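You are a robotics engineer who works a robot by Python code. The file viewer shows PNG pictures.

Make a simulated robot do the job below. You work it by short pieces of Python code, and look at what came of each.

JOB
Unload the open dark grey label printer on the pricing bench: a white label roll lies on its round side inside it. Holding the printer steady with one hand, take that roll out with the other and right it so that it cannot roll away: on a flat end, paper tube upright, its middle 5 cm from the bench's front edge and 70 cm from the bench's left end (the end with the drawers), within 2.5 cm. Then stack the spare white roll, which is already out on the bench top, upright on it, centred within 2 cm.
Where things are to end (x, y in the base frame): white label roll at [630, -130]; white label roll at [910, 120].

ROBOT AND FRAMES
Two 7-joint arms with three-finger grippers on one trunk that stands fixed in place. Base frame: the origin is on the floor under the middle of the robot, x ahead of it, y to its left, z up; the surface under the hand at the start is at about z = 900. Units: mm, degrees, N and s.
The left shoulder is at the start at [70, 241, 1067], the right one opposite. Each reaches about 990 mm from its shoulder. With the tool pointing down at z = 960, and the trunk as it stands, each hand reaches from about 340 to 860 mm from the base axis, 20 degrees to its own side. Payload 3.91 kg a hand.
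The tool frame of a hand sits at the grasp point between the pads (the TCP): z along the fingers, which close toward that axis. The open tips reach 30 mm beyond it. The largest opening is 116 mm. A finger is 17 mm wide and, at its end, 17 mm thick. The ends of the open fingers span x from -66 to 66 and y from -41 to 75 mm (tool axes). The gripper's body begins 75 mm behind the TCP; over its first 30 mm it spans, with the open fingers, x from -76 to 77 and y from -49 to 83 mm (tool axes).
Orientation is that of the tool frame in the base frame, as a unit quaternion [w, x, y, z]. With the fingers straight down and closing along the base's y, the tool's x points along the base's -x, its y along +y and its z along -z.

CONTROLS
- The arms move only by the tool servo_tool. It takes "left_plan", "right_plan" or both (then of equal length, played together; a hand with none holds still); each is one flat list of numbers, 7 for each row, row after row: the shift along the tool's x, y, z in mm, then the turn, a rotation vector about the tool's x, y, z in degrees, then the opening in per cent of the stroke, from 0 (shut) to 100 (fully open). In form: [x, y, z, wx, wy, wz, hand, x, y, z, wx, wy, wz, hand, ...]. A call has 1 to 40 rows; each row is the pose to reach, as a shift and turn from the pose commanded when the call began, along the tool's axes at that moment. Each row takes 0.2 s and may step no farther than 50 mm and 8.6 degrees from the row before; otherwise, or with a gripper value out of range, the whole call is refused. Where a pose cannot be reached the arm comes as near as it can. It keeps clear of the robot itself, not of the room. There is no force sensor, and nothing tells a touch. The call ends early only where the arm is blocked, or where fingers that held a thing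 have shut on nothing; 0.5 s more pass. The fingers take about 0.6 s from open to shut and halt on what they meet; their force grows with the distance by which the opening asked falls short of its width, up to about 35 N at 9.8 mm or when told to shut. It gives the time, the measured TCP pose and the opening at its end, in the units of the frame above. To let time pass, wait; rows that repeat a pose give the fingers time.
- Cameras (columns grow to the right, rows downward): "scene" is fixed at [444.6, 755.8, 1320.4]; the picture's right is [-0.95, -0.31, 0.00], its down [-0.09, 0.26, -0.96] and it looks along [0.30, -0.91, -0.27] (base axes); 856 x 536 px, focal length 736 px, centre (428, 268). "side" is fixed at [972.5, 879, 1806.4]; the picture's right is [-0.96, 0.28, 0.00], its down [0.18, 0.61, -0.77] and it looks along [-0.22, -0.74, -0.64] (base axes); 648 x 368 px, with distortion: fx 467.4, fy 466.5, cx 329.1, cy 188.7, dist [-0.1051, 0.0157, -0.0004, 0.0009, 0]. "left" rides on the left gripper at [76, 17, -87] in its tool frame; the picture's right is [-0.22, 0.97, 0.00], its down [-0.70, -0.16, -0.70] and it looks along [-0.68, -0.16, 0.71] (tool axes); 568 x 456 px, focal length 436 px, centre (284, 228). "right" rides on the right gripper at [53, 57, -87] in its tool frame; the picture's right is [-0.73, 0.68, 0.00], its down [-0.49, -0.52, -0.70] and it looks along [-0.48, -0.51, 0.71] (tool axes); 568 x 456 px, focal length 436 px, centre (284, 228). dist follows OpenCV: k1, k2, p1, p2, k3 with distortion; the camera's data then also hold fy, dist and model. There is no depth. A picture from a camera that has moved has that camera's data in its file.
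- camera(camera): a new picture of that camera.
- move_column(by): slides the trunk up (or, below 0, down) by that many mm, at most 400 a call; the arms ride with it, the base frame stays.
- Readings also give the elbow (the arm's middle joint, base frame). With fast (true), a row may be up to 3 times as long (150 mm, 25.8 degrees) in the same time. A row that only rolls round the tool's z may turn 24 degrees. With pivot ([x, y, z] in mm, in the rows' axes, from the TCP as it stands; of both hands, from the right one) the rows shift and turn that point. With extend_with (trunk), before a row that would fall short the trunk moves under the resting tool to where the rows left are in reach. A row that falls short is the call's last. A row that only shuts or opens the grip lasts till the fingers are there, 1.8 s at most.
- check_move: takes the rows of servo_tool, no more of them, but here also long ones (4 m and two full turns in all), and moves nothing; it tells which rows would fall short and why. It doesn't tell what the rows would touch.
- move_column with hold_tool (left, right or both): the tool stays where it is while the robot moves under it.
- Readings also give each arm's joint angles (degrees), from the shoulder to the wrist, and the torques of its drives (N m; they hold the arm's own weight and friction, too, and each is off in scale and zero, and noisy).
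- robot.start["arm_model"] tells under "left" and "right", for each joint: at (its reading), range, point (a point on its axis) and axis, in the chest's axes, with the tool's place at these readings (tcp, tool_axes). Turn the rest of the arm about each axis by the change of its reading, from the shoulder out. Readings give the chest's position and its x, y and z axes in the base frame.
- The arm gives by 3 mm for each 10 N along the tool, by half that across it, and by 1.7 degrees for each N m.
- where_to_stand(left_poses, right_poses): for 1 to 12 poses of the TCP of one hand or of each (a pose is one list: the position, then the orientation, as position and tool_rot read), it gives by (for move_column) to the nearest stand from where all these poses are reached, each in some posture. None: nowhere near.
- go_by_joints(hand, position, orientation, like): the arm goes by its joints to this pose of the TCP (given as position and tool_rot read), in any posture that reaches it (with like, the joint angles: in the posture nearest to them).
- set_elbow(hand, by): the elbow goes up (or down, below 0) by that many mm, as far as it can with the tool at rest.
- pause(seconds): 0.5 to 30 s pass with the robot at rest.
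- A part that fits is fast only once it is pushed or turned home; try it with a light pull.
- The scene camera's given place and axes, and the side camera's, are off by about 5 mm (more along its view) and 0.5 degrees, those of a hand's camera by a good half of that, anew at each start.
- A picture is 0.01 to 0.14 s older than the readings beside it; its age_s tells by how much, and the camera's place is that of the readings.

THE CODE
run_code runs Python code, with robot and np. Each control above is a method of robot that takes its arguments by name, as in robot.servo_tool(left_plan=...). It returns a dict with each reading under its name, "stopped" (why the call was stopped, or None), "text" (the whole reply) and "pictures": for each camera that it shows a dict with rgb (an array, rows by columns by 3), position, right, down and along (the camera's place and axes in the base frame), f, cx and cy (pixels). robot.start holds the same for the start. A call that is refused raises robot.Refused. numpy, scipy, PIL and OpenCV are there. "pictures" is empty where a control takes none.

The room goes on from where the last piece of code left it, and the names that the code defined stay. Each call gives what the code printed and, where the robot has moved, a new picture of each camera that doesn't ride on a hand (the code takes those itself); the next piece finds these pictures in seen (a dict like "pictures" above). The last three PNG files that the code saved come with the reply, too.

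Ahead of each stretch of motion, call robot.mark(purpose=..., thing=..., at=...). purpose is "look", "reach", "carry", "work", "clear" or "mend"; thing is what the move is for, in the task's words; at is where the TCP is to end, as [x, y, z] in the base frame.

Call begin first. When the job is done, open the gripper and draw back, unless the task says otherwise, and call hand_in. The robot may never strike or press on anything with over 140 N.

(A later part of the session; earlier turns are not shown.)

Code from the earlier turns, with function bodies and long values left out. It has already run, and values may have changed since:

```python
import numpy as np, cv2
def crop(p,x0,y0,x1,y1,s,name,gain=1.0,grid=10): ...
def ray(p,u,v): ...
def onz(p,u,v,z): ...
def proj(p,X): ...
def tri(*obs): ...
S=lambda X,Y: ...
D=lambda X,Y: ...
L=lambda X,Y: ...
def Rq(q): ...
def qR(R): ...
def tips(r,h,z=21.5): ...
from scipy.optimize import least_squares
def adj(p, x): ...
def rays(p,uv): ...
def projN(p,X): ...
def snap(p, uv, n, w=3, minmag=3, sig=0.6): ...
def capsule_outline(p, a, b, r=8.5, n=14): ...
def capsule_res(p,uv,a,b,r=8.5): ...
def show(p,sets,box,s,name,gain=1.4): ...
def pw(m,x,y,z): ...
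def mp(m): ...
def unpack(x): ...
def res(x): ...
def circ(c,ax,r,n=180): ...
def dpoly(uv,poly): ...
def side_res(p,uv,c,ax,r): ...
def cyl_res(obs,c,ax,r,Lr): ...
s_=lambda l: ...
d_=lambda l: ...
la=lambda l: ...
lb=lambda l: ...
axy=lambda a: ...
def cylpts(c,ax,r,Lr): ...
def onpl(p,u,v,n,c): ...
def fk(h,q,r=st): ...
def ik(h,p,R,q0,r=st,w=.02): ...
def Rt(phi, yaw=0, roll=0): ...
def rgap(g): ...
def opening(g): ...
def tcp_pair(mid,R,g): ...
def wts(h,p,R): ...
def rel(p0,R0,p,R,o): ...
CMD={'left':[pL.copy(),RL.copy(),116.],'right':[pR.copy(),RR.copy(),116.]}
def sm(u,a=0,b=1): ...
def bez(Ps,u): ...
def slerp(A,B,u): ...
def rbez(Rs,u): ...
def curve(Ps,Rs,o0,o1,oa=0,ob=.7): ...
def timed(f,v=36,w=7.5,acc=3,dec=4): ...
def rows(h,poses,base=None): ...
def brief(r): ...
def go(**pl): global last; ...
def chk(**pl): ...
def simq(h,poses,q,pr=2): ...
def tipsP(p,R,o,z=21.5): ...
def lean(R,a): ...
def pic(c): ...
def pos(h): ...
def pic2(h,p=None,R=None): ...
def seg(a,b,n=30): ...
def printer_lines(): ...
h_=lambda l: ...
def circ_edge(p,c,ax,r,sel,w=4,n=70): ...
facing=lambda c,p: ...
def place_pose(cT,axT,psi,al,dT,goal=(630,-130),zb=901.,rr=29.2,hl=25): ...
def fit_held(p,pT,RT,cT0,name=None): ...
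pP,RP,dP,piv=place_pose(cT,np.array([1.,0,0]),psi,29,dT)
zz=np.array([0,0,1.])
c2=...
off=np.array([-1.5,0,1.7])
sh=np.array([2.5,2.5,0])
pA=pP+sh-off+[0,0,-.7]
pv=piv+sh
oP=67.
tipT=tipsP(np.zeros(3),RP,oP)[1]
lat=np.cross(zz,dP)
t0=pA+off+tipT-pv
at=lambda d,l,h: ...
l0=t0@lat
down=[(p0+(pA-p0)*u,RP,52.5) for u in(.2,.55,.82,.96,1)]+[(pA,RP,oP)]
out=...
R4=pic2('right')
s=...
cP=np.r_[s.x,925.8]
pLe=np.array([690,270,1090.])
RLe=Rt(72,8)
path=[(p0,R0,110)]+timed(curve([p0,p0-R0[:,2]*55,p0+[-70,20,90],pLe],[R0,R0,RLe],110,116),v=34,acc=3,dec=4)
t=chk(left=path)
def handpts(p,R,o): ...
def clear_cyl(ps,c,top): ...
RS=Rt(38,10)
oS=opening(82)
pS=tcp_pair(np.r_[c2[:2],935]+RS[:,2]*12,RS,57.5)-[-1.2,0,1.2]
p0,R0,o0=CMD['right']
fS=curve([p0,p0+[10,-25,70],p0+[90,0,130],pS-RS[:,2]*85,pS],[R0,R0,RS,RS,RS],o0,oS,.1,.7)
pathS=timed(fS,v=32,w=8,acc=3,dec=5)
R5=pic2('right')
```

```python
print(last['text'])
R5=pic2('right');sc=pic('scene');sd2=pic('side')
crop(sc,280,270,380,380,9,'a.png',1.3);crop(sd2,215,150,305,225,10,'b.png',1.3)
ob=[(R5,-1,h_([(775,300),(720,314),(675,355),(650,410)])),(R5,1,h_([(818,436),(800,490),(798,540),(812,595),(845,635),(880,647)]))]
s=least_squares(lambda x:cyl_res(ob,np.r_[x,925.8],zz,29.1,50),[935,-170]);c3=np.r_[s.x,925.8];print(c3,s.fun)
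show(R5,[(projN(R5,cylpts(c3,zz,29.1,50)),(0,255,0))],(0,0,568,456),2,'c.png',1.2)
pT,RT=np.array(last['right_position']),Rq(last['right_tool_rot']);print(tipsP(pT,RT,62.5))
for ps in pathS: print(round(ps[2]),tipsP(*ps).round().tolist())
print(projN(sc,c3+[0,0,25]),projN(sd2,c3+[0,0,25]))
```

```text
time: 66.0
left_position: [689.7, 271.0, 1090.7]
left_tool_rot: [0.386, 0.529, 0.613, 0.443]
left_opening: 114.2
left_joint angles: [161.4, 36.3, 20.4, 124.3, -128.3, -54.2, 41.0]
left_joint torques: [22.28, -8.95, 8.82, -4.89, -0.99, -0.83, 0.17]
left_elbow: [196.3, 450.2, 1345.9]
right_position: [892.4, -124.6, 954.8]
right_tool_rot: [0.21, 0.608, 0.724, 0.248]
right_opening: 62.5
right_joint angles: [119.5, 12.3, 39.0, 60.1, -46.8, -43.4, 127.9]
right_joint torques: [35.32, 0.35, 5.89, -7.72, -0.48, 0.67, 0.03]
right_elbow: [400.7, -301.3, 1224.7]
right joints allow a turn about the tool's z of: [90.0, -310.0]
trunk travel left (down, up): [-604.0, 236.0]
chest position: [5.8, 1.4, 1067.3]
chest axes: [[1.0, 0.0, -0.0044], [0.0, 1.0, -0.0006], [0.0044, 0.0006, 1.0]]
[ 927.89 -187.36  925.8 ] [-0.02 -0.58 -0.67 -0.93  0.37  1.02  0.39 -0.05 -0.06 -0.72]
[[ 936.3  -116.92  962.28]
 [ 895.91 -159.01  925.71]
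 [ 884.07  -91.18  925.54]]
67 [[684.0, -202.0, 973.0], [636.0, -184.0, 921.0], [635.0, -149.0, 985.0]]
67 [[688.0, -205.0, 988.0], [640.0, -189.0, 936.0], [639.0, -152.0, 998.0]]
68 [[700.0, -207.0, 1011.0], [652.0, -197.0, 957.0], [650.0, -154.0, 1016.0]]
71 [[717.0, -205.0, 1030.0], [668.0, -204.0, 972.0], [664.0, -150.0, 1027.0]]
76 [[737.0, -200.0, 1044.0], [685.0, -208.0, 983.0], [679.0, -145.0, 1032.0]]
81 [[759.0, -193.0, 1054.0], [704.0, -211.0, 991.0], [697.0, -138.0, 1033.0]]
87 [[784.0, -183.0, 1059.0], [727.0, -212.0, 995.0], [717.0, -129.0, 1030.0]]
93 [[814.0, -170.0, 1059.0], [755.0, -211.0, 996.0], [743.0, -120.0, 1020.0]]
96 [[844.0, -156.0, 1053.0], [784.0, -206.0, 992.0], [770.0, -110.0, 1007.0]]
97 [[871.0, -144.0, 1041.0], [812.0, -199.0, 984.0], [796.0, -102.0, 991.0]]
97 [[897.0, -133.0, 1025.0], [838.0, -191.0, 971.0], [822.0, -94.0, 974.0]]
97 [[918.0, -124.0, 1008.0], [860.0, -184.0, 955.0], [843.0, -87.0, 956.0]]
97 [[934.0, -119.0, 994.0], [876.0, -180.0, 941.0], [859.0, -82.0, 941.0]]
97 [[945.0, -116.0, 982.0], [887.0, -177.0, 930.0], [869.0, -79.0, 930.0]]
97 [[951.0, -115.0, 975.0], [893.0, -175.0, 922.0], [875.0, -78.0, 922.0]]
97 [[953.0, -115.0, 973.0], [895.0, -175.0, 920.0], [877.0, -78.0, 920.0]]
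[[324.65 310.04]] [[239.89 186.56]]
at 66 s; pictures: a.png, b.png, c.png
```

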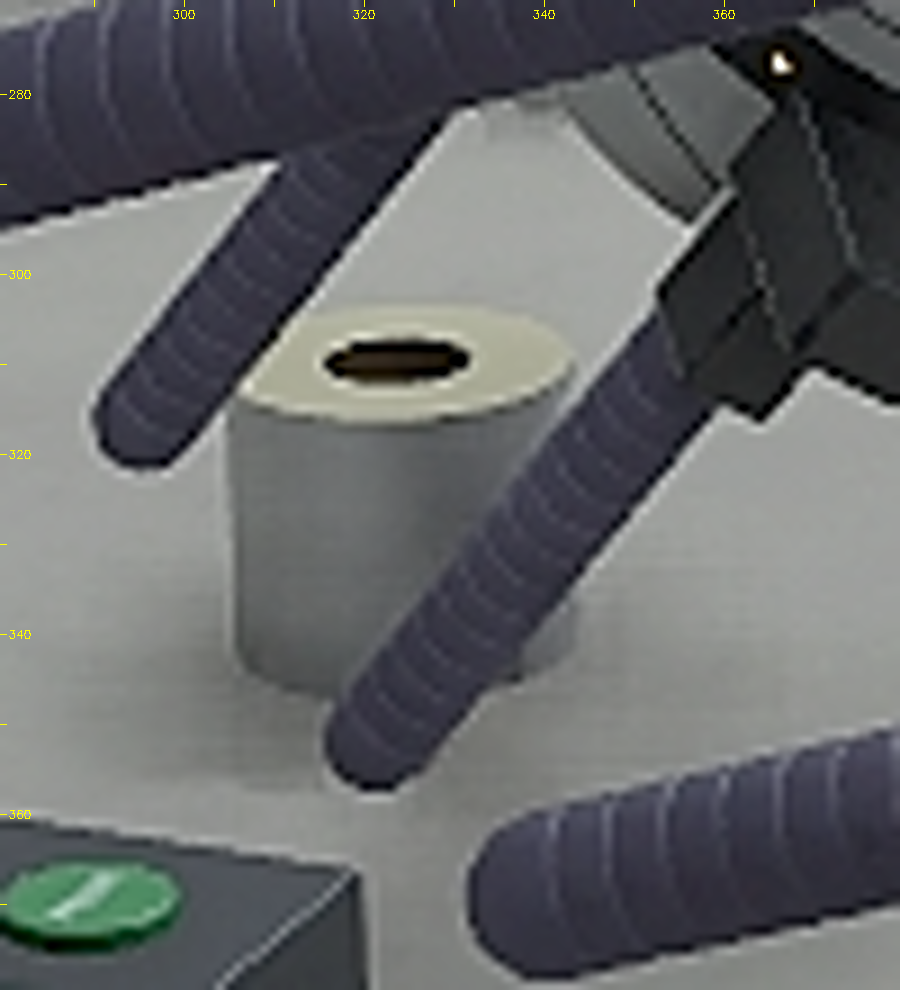

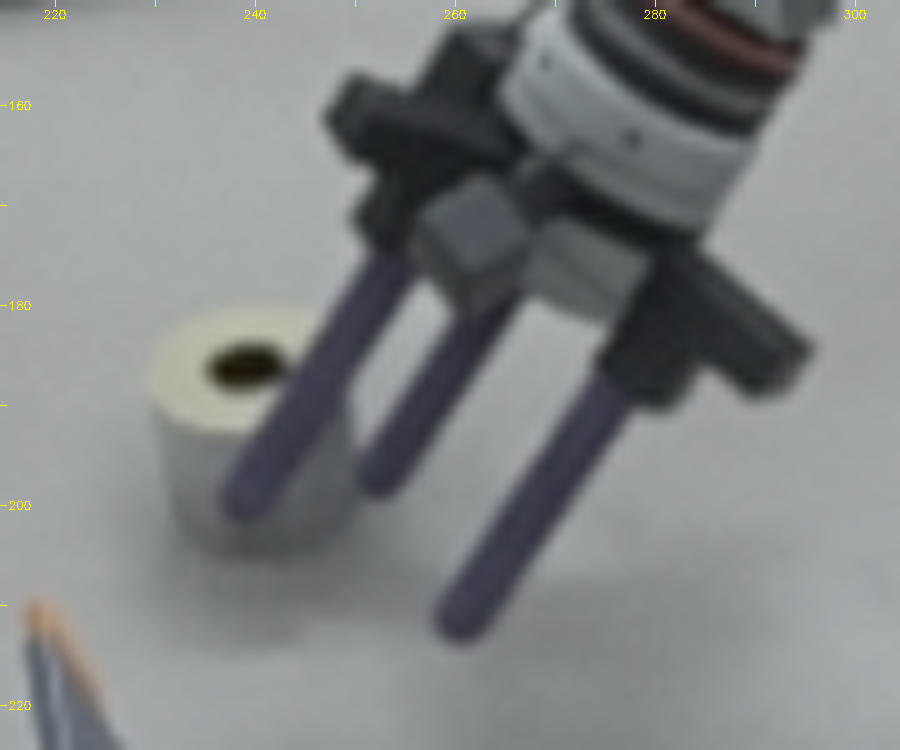

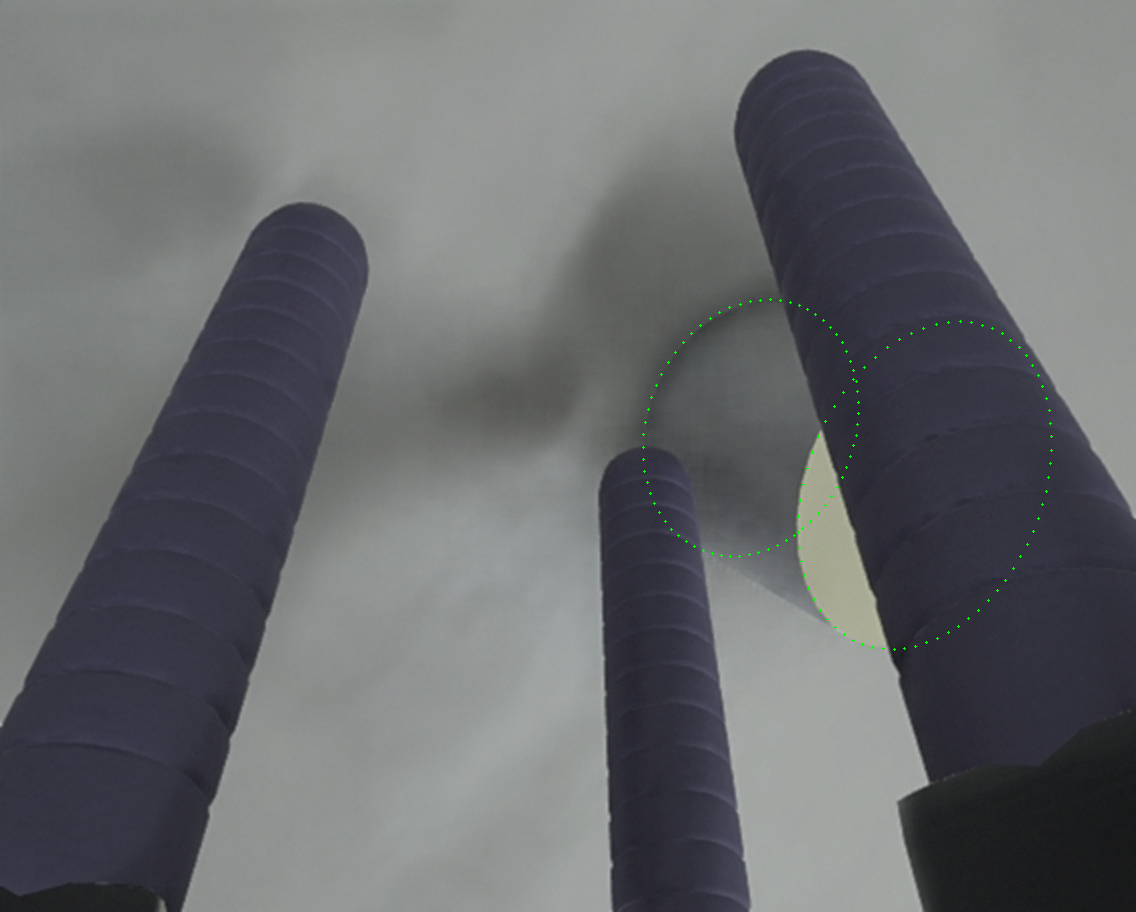

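```python
RS2=Rt(44,2);oS=opening(88)
offS=np.array([-2,0,.8])
midS=np.r_[c3[:2],937]+RS2[:,2]*20-offS
pS2=tcp_pair(midS,RS2,57.5);pS2o=tcp_pair(midS,RS2,72)
p0,R0,o0=CMD['right']
fS=curve([p0,p0-R0[:,2]*42+[-5,0,0],pS2o-RS2[:,2]*100+[0,-12,0],pS2o-RS2[:,2]*50,pS2o],[R0,RS2,RS2],62.5,oS,.08,.45)
pathS=timed(fS,v=18,w=6,acc=2,dec=4)
t=chk(right=pathS);cl=[round(clear_cyl(ps,c3,951)) for ps in pathS];print(len(pathS),t,cl,[round(ps[2]) for ps in pathS],tipsP(*pathS[-1]))
if t.startswith('every') and min(cl)>=6:
    robot.mark(purpose='mend',thing='spare white roll',at=pS2.round().tolist())
    go(right=pathS)
    R6=pic2('right');rR6=last
    show(R6,[(projN(R6,cylpts(c3,zz,29.1,50)),(0,255,0))],(0,0,568,456),2,'a.png',1.2)
```

```text
12 every row is in reach [5, 8, 9, 14, 22, 23, 19, 16, 14, 15, 15, 15] [62, 63, 73, 91, 104, 104, 104, 104, 104, 104, 104, 104] [[1005.83 -184.71  981.77]
 [ 942.29 -239.46  918.6 ]
 [ 938.62 -134.52  918.6 ]]
at 66 s; pictures: scene, side
```

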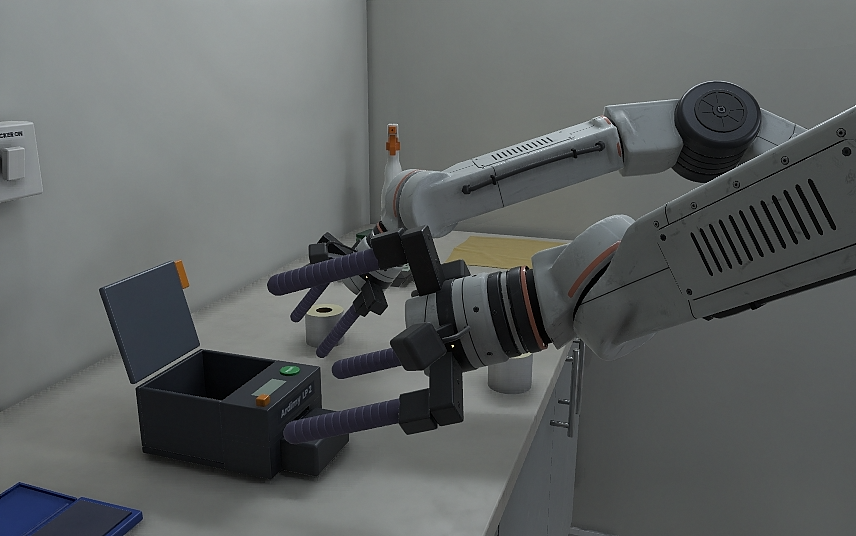

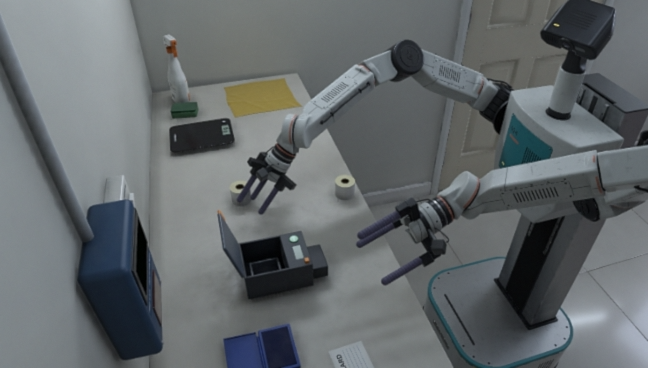

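```python
os_=[62.5]+[ps[2] for ps in pathS[:-1]]
pathS=[(p,R,o) for (p,R,_),o in zip(pathS,os_)]
print([round(clear_cyl(ps,c3,951)) for ps in pathS])
robot.mark(purpose='mend',thing='spare white roll',at=pS2.round().tolist())
go(right=pathS)
R6=pic2('right');rR6=last
show(R6,[(projN(R6,cylpts(c3,zz,29.1,50)),(0,255,0))],(0,0,568,456),2,'a.png',1.2)
```

```text
[5, 8, 9, 12, 19, 23, 19, 16, 14, 15, 15, 15]
t 68.7 stopped None chest [5.4, 0.2, 1065.8]
left [689.8, 270.8, 1090.8] err [-0.2  0.8  0.8] rot err [-0.27  0.03  0.22] open 114.2 
  q [161.5, 36.3, 20.4, 124.3, -128.2, -54.1, 40.9] tq [22.02, -9.55, 8.8, -5.16, -1.05, -0.89, 0.18] elbow [196.3, 450.2, 1345.9]
right [946.3, -185.4, 955.7] err [-1.02  1.35  0.57] rot err [-0.01  0.16 -0.25] open 104.4 
  q [114.4, 11.6, 36.8, 49.1, -49.7, -40.1, 130.0] tq [36.75, -0.91, 4.64, -8.09, -0.58, 0.74, 0.1] elbow [413.3, -297.3, 1193.7]
at 69 s; pictures: scene, side, a.png
```

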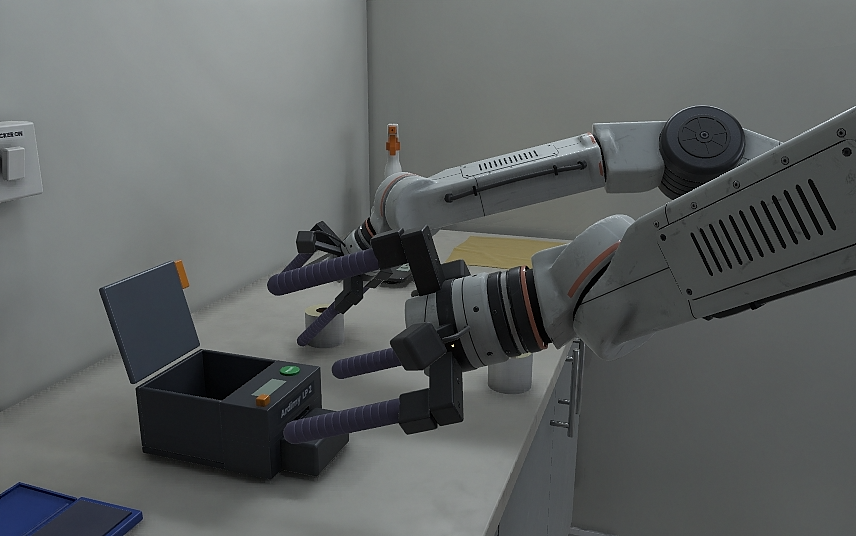

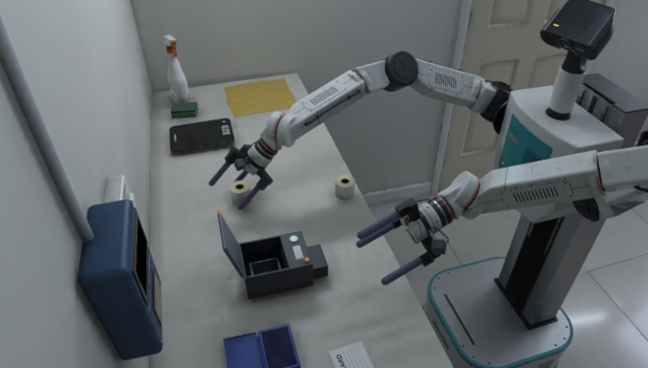

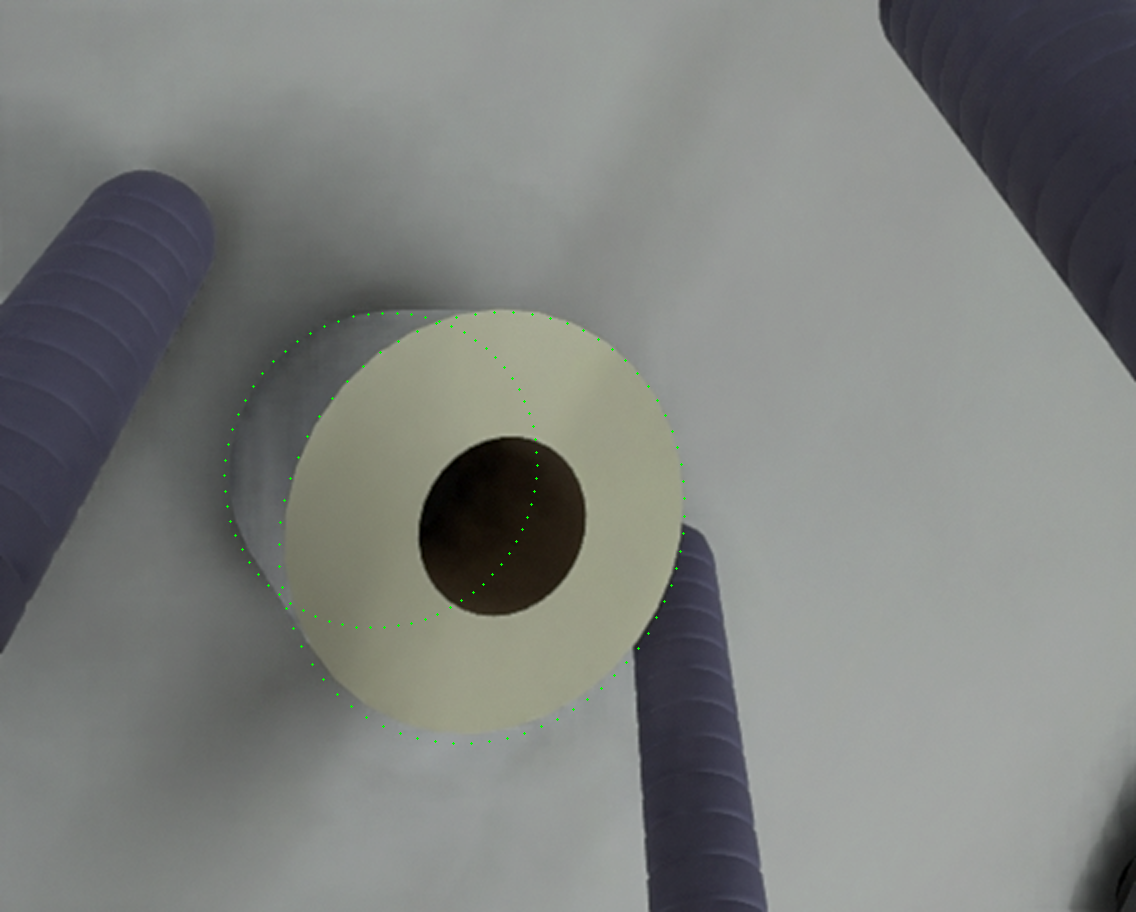

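```python
pS2=pS2+[-.5,-1,0];p0=CMD['right'][0]
go(right=[(p0+(pS2-p0)*u,RS2,o) for u,o in[(.35,90),(.6,79),(.78,73),(.9,68.5),(1,63.5)]])
R7=pic2('right');rR7=last
show(R7,[(projN(R7,cylpts(c3,zz,29.1,50)),(0,255,0))],(0,0,568,456),2,'a.png',1.2)
```

```text
t 74.9 stopped None chest [5.2, 0.2, 1065.8]
left [689.7, 270.8, 1090.8] err [-0.3  0.8  0.8] rot err [-0.27  0.03  0.22] open 114.2 
  q [161.5, 36.2, 20.4, 124.3, -128.2, -54.1, 40.9] tq [22.06, -9.36, 8.9, -5.07, -0.99, -0.82, 0.17] elbow [196.3, 450.2, 1345.9]
right [941.9, -187.6, 954.9] err [-1.91  0.26  2.68] rot err [-0.17 -0.1  -0.06] open 67.3 
  q [115.2, 12.0, 35.8, 50.9, -50.4, -38.8, 130.7] tq [35.72, -0.84, 4.8, -8.17, -0.42, 0.61, 0.11] elbow [411.0, -298.1, 1199.3]
at 75 s; pictures: scene, side, a.png
```

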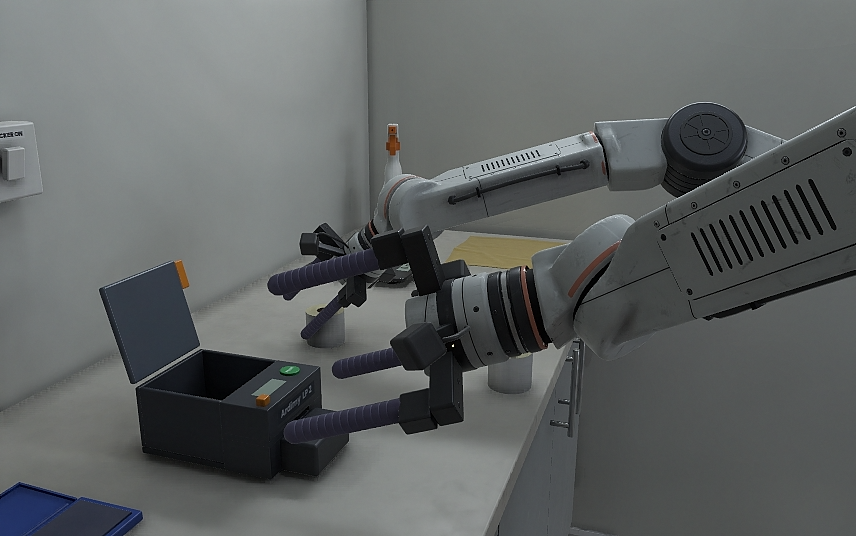

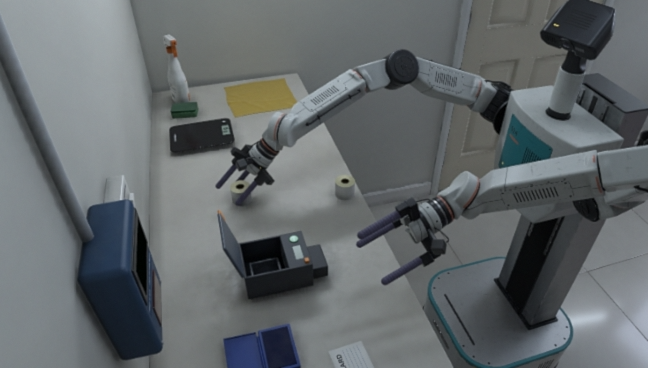

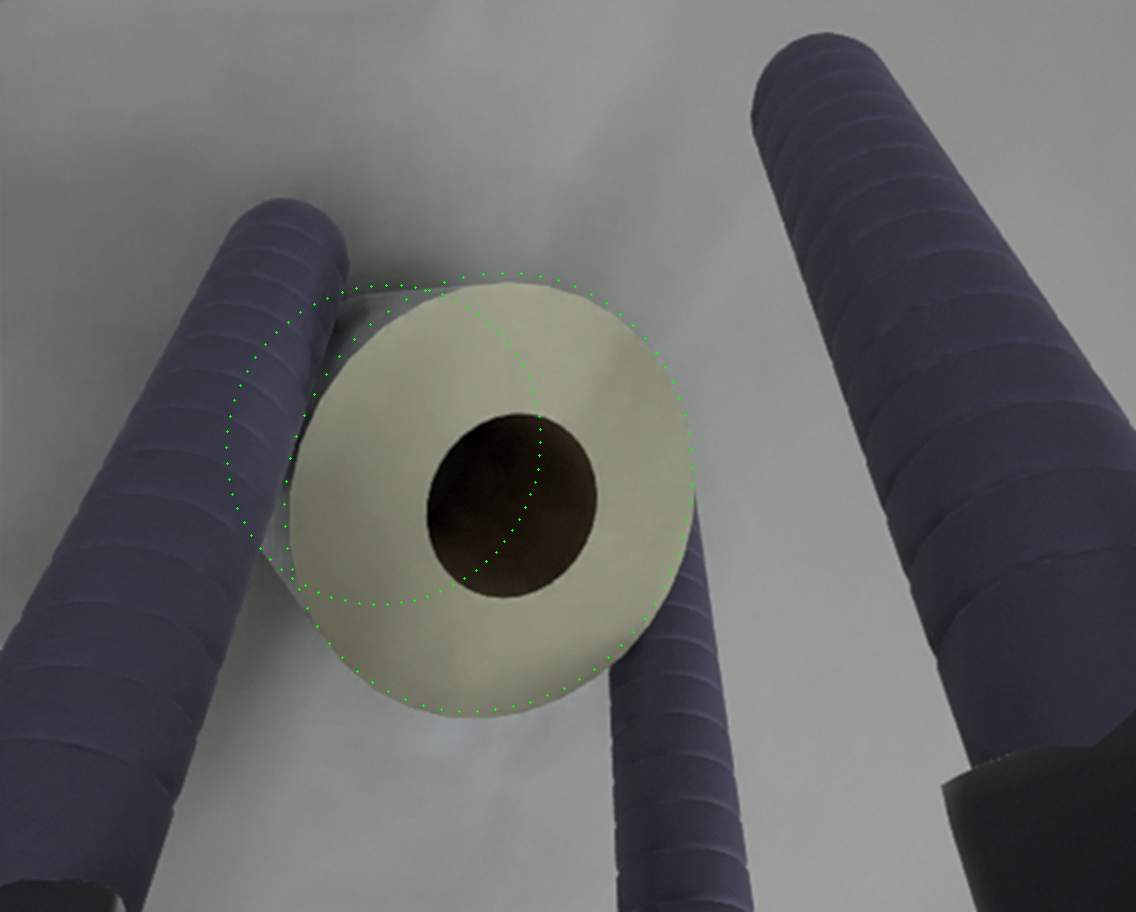

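```python
def fit_top(p,c,w=(8,3),free=False):
    x=np.r_[c,0,0]
    for w_ in w:
        ax=np.array([x[3],x[4],1]);e=circ_edge(p,x[:3],ax,29.05,lambda X,uv:np.ones(len(X),bool),w_,120)
        s=least_squares(lambda x:np.r_[dpoly(e,projN(p,circ(x[:3],[x[3],x[4],1],29.05))),x[3:]/(.2 if free else .002)],x,loss='soft_l1');x=s.x
    return x,np.median(np.abs(s.fun))
R7=pic2('right');pT,RT=np.array(last['right_position']),Rq(last['right_tool_rot'])
x,e=fit_top(R7,c3+[0,0,25]);topT=RT.T@(x[:3]-pT);print(x,e,topT)
RK=Rt(44,12);offK=np.array([-1.5,.3,1.7])
pK=np.r_[cP[:2],1000.8]-RK@topT-offK+[0,0,-.5];print(pK,pS2)
fK=curve([pS2,pS2+[0,0,85],pK+[110,-10,65],pK+[0,0,60],pK],[RS2,RS2,RK,RK],63.5,63.5)
pathK=timed(fK,v=30,w=6,acc=4,dec=8)
t=chk(right=pathK);print(len(pathK),t);simq('right',pathK,last['right_joint angles'],3)
print([(p+R@topT-[0,0,50]).round().tolist() for p,R,o in pathK])
if t.startswith('every') and e<1 and abs(pK[2]-pS2[2]-50)<2.5:
    robot.mark(purpose='carry',thing='spare white roll',at=pK.round().tolist())
    go(right=pathK)
    R8=pic2('right');rR8=last
    show(R8,[(projN(R8,cylpts(cP+[0,0,50],zz,29.1,50)),(0,255,0)),(projN(R8,cylpts(cP,zz,29.1,50)),(255,0,0))],(0,0,568,456),2,'a.png',1.2)
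    crop(pic('side'),300,130,400,220,8,'b.png',1.2)
```

```text
[ 927.21 -188.34  950.96   -0.      0.  ] 0.19312036589537543 [ -0.23 -13.3   -7.41]
[ 643.12 -127.95 1002.51] [ 943.81 -187.86  952.22]
19 every row is in reach
0 [ 944. -188.  956.] [115.  12.  36.  50. -50. -40. 130.] 1 0.0 [ 412. -298. 1198.]
3 [ 917. -181. 1000.] [122.  14.  35.  59. -50. -41. 133.] 5 0.0 [ 391. -311. 1240.]
6 [ 843. -164. 1035.] [136.  17.  31.  79. -54. -37. 141.] 6 0.0 [ 337. -330. 1308.]
9 [ 761. -147. 1049.] [149.  18.  27.  96. -59. -32. 148.] 6 0.0 [ 278. -339. 1358.]
12 [ 685. -134. 1044.] [159.  17.  23. 111. -65. -26. 155.] 4 0.0 [ 225. -337. 1391.]
15 [ 646. -128. 1018.] [163.  12.  19. 119. -74. -17. 163.] 3 0.0 [ 202. -309. 1407.]
18 [ 643. -128. 1003.] [164.   8.  16. 120. -81. -11. 169.] 1 0.0 [ 202. -281. 1412.]
[[929.0, -189.0, 902.0], [927.0, -188.0, 912.0], [919.0, -186.0, 928.0], [903.0, -182.0, 946.0], [880.0, -177.0, 961.0], [854.0, -171.0, 972.0], [828.0, -165.0, 981.0], [801.0, -160.0, 988.0], [774.0, -154.0, 992.0], [746.0, -149.0, 995.0], [718.0, -144.0, 996.0], [692.0, -140.0, 994.0], [670.0, -136.0, 990.0], [652.0, -134.0, 983.0], [639.0, -132.0, 974.0], [632.0, -132.0, 964.0], [629.0, -131.0, 956.0], [629.0, -131.0, 950.0], [629.0, -131.0, 949.0]]
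t 79.2 stopped None chest [3.2, 1.1, 1067.4]
left [689.6, 271.0, 1090.7] err [-0.4  1.   0.7] rot err [-0.27  0.03  0.22] open 114.2 
  q [161.2, 36.2, 20.5, 124.1, -128.3, -54.1, 41.0] tq [22.62, -8.74, 8.77, -4.96, -1.06, -0.78, 0.21] elbow [197.2, 450.0, 1347.0]
right [640.3, -127.6, 1005.1] err [-2.82  0.35  2.59] rot err [ 0.23  0.19 -0.26] open 67.3 
  q [164.8, 3.9, 14.2, 120.5, -75.9, -7.0, 165.0] tq [19.18, 1.98, 0.82, -8.98, -0.3, 0.19, 0.03] elbow [195.7, -258.5, 1416.6]
at 79 s; pictures: scene, side, a.png, b.png
```

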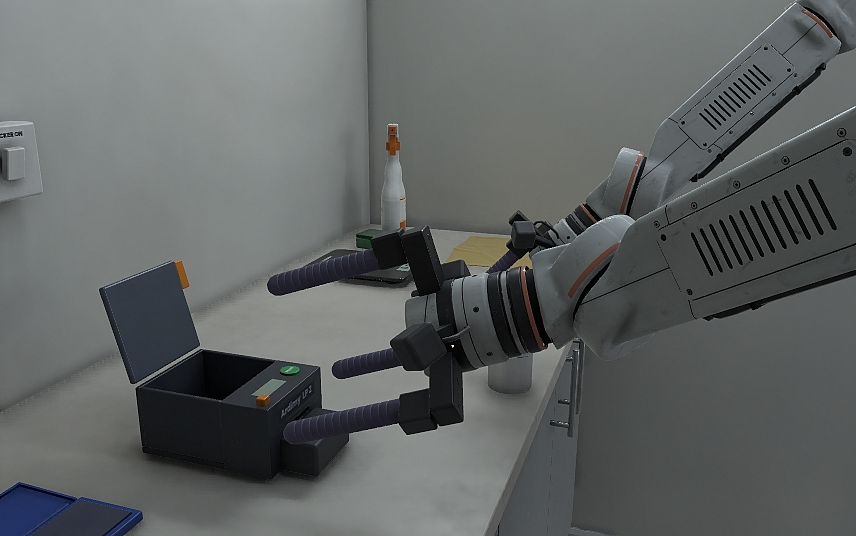

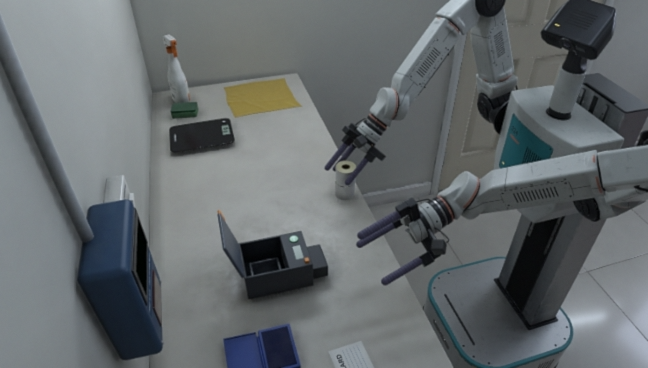

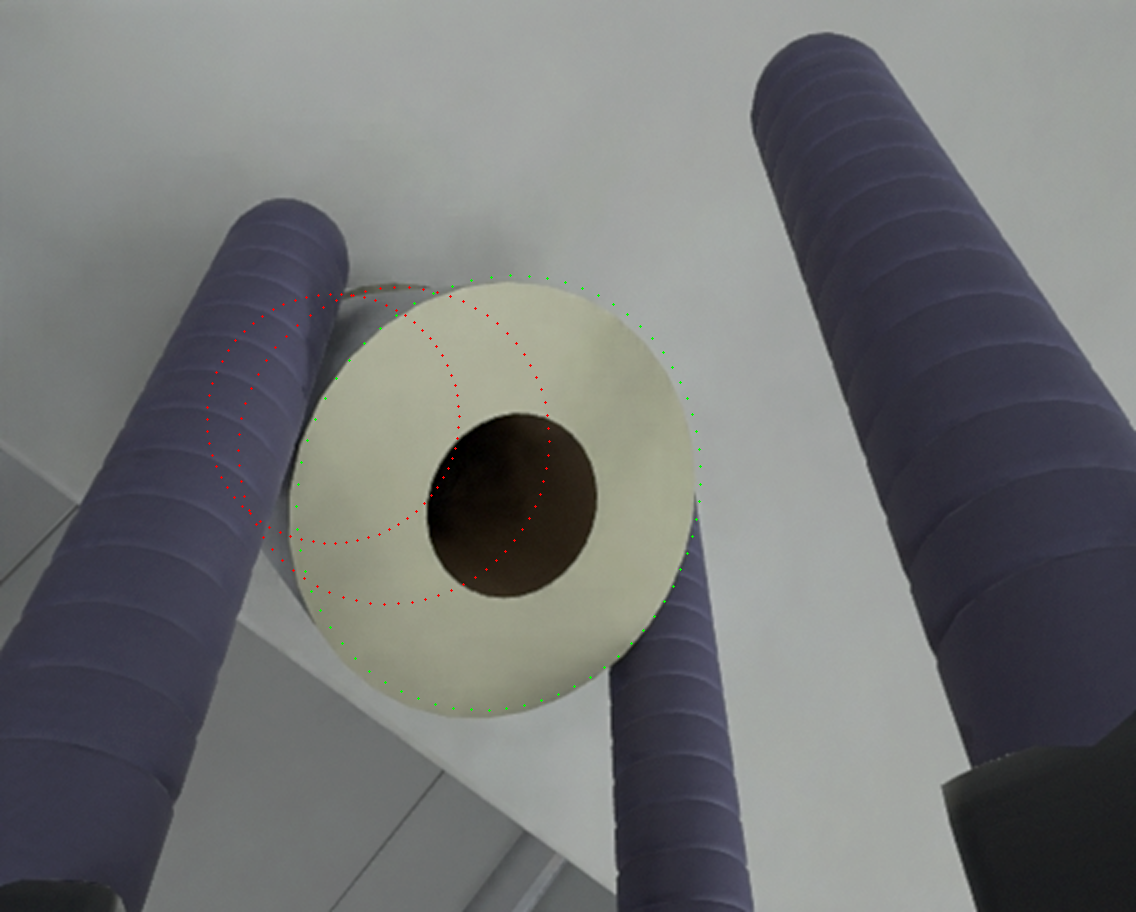

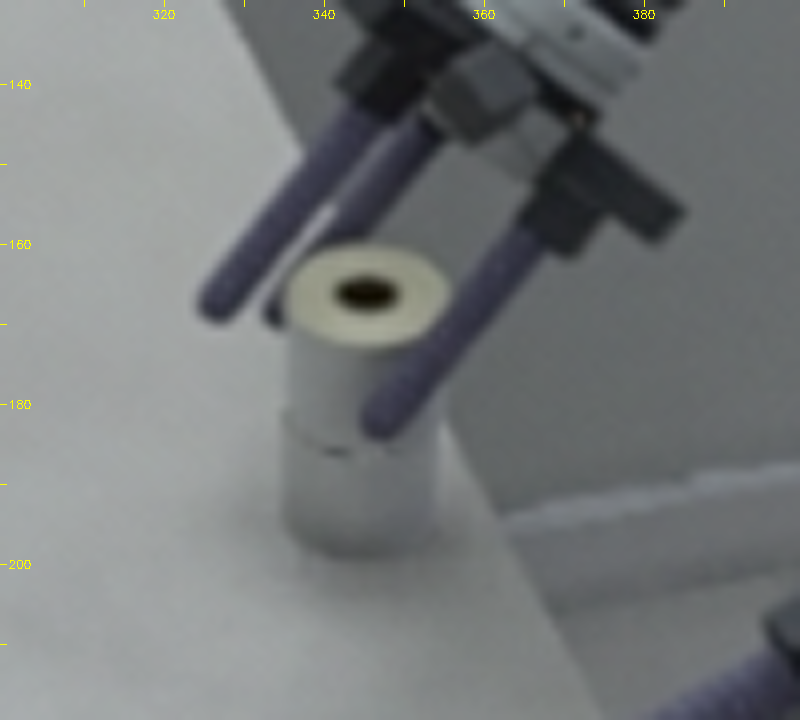

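```python
p0,R0,_=CMD['right'];p1=p0+[2,.4,0]
pE=np.array([655,-190,1150.]);RE=Rt(28,18)
path=[(p0+[.8,.2,-.3],R0,74),(p1,R0,106),(p1,R0,112)]+timed(curve([p1,p1+[-8,-2,70],pE+[-15,50,-15],pE],[R0,R0,RE],112,116),v=30,w=6,acc=3,dec=4)
t=chk(right=path);cl=[round(clear_cyl(ps,cP,1001)) for ps in path];print(t,cl);simq('right',path,last['right_joint angles'])
if t.startswith('every') and min(cl[2:])>12:
    robot.mark(purpose='clear',thing='spare white roll',at=pE.tolist())
    go(right=path)
    R9=pic2('right');sd3=pic('side');sc3=pic('scene')
    W=np.r_[cylpts(cP+[0,0,50],zz,29.1,50),circ(cP-[0,0,25],zz,29.1,70)]
    show(R9,[(projN(R9,W),(0,255,0))],(0,0,568,456),2,'a.png',1.2)
    show(sd3,[(projN(sd3,W[::2]),(0,255,0))],(310,140,380,210),10,'b.png',1.2)
    show(sc3,[(projN(sc3,W),(0,255,0)),(projN(sc3,printer_lines()),(255,0,0))],(80,240,600,500),2,'c.png',1.2)
```

```text
every row is in reach [2, 15, 18, 18, 18, 17, 28, 49, 72, 90, 100, 105, 106]
0 [ 644. -128. 1002.] [165.   4.  14. 120. -76.  -7. 165.] 0 0.0 [ 198. -260. 1415.]
2 [ 645. -128. 1003.] [164.   5.  14. 120. -76.  -8. 164.] 0 0.0 [ 199. -262. 1415.]
4 [ 643. -128. 1020.] [165.  11.  18. 120. -70. -15. 159.] 5 0.0 [ 196. -299. 1412.]
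6 [ 641. -134. 1069.] [165.  21.  25. 116. -57. -31. 148.] 8 0.0 [ 187. -361. 1398.]
8 [ 644. -151. 1119.] [164.  28.  31. 108. -42. -48. 137.] 9 0.0 [ 189. -402. 1380.]
10 [ 652. -179. 1145.] [160.  31.  35.  99. -30. -63. 129.] 6 0.0 [ 203. -417. 1366.]
12 [ 655. -190. 1150.] [159.  32.  35.  96. -27. -68. 126.] 1 0.0 [ 210. -419. 1361.]
t 82.7 stopped None chest [3.8, -0.5, 1066.2]
left [689.5, 270.5, 1090.9] err [-0.5  0.5  0.9] rot err [-0.27  0.03  0.22] open 114.2 
  q [161.3, 36.2, 20.5, 124.1, -128.2, -54.0, 40.8] tq [21.6, -10.08, 9.3, -5.01, -0.99, -0.9, 0.23] elbow [196.6, 449.3, 1347.9]
right [654.5, -190.7, 1151.1] err [-0.5 -0.7  1.1] rot err [ 0.17 -0.24 -0.02] open 115.6 
  q [160.3, 30.7, 33.5, 96.3, -26.1, -66.4, 125.0] tq [21.73, -5.45, 6.51, -8.42, -0.47, 0.54, 0.12] elbow [206.4, -416.8, 1367.1]
at 83 s; pictures: scene, side, a.png, b.png, c.png
```

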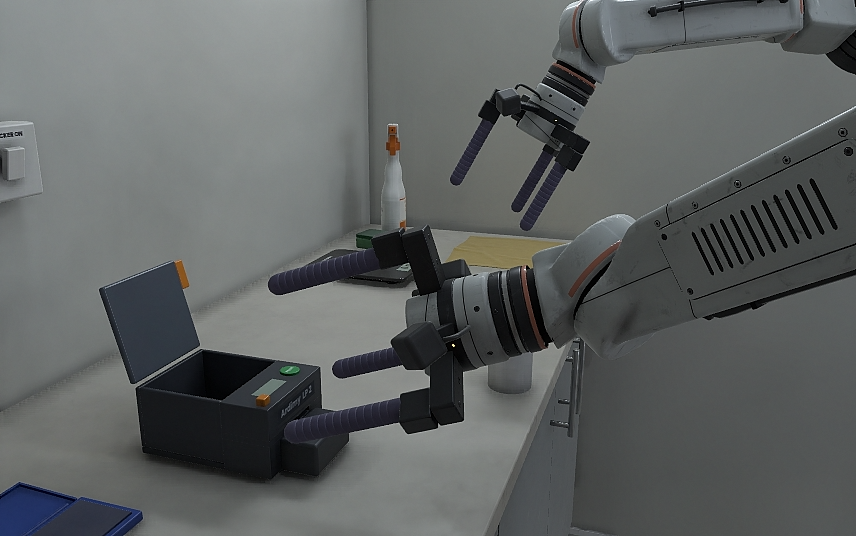

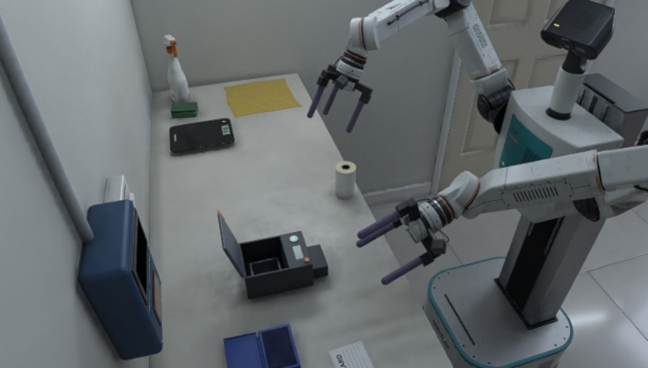

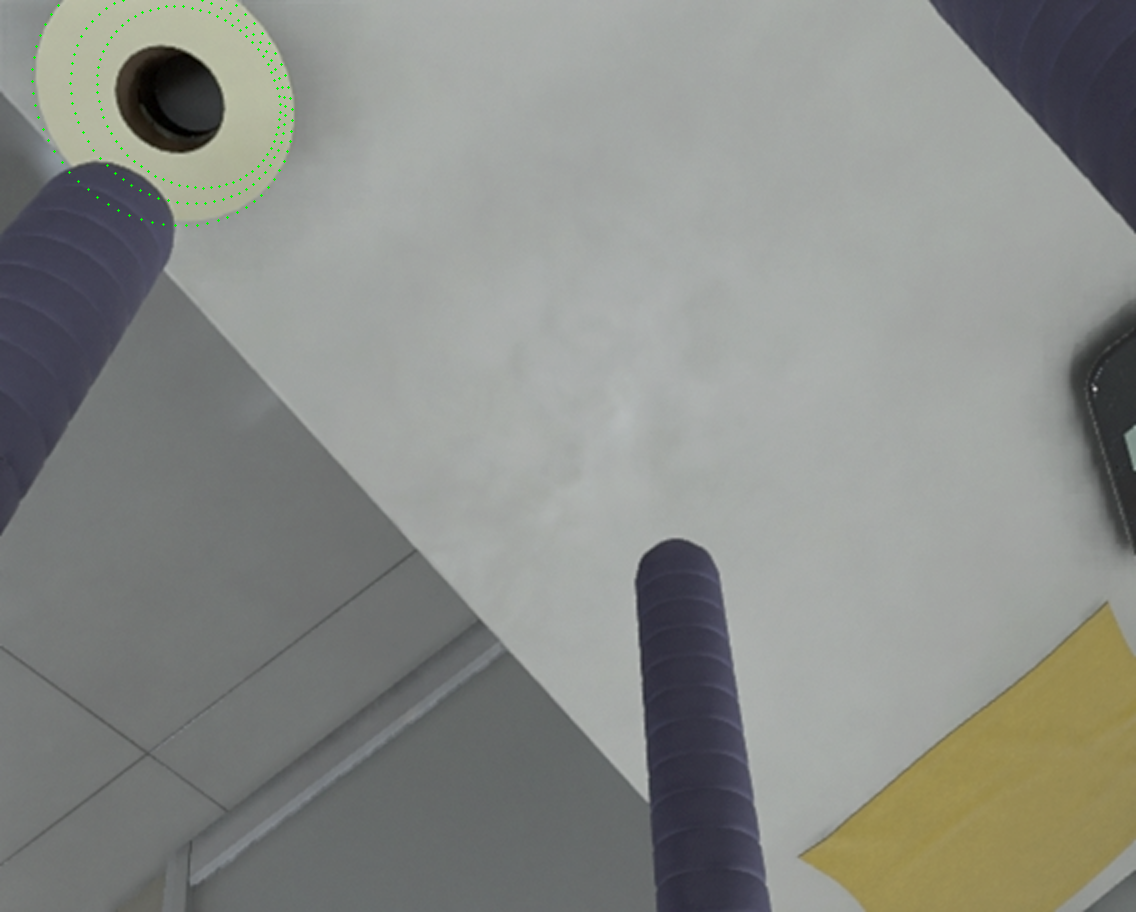

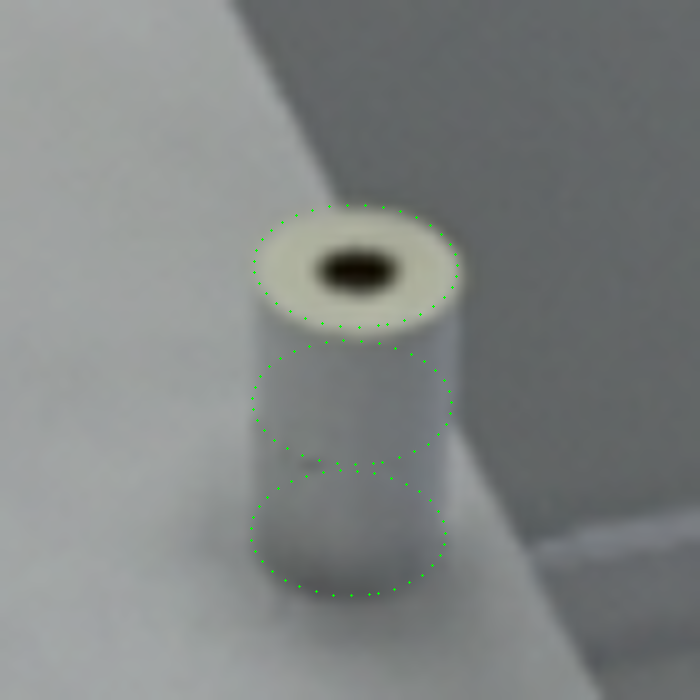

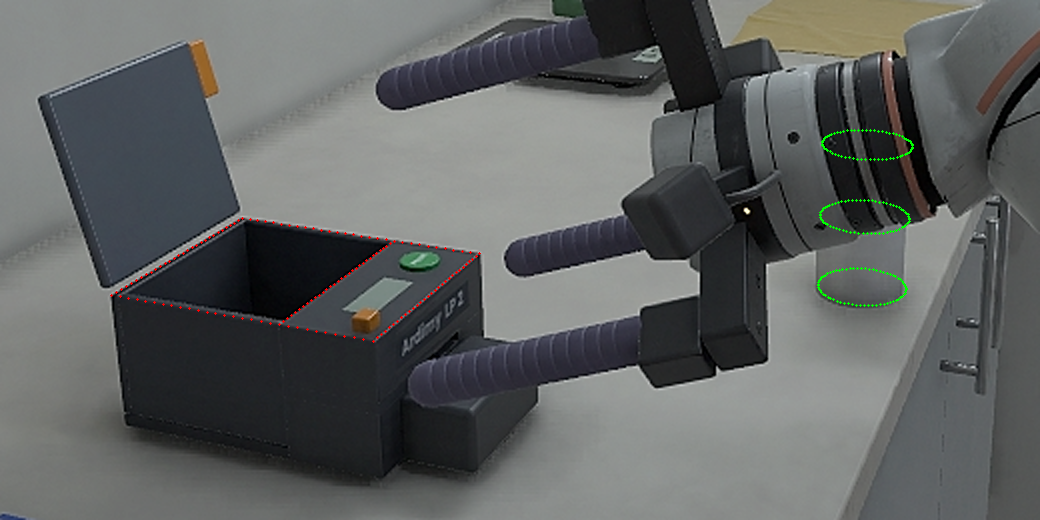

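Request:
hand_in()

```text
Handed in.
```

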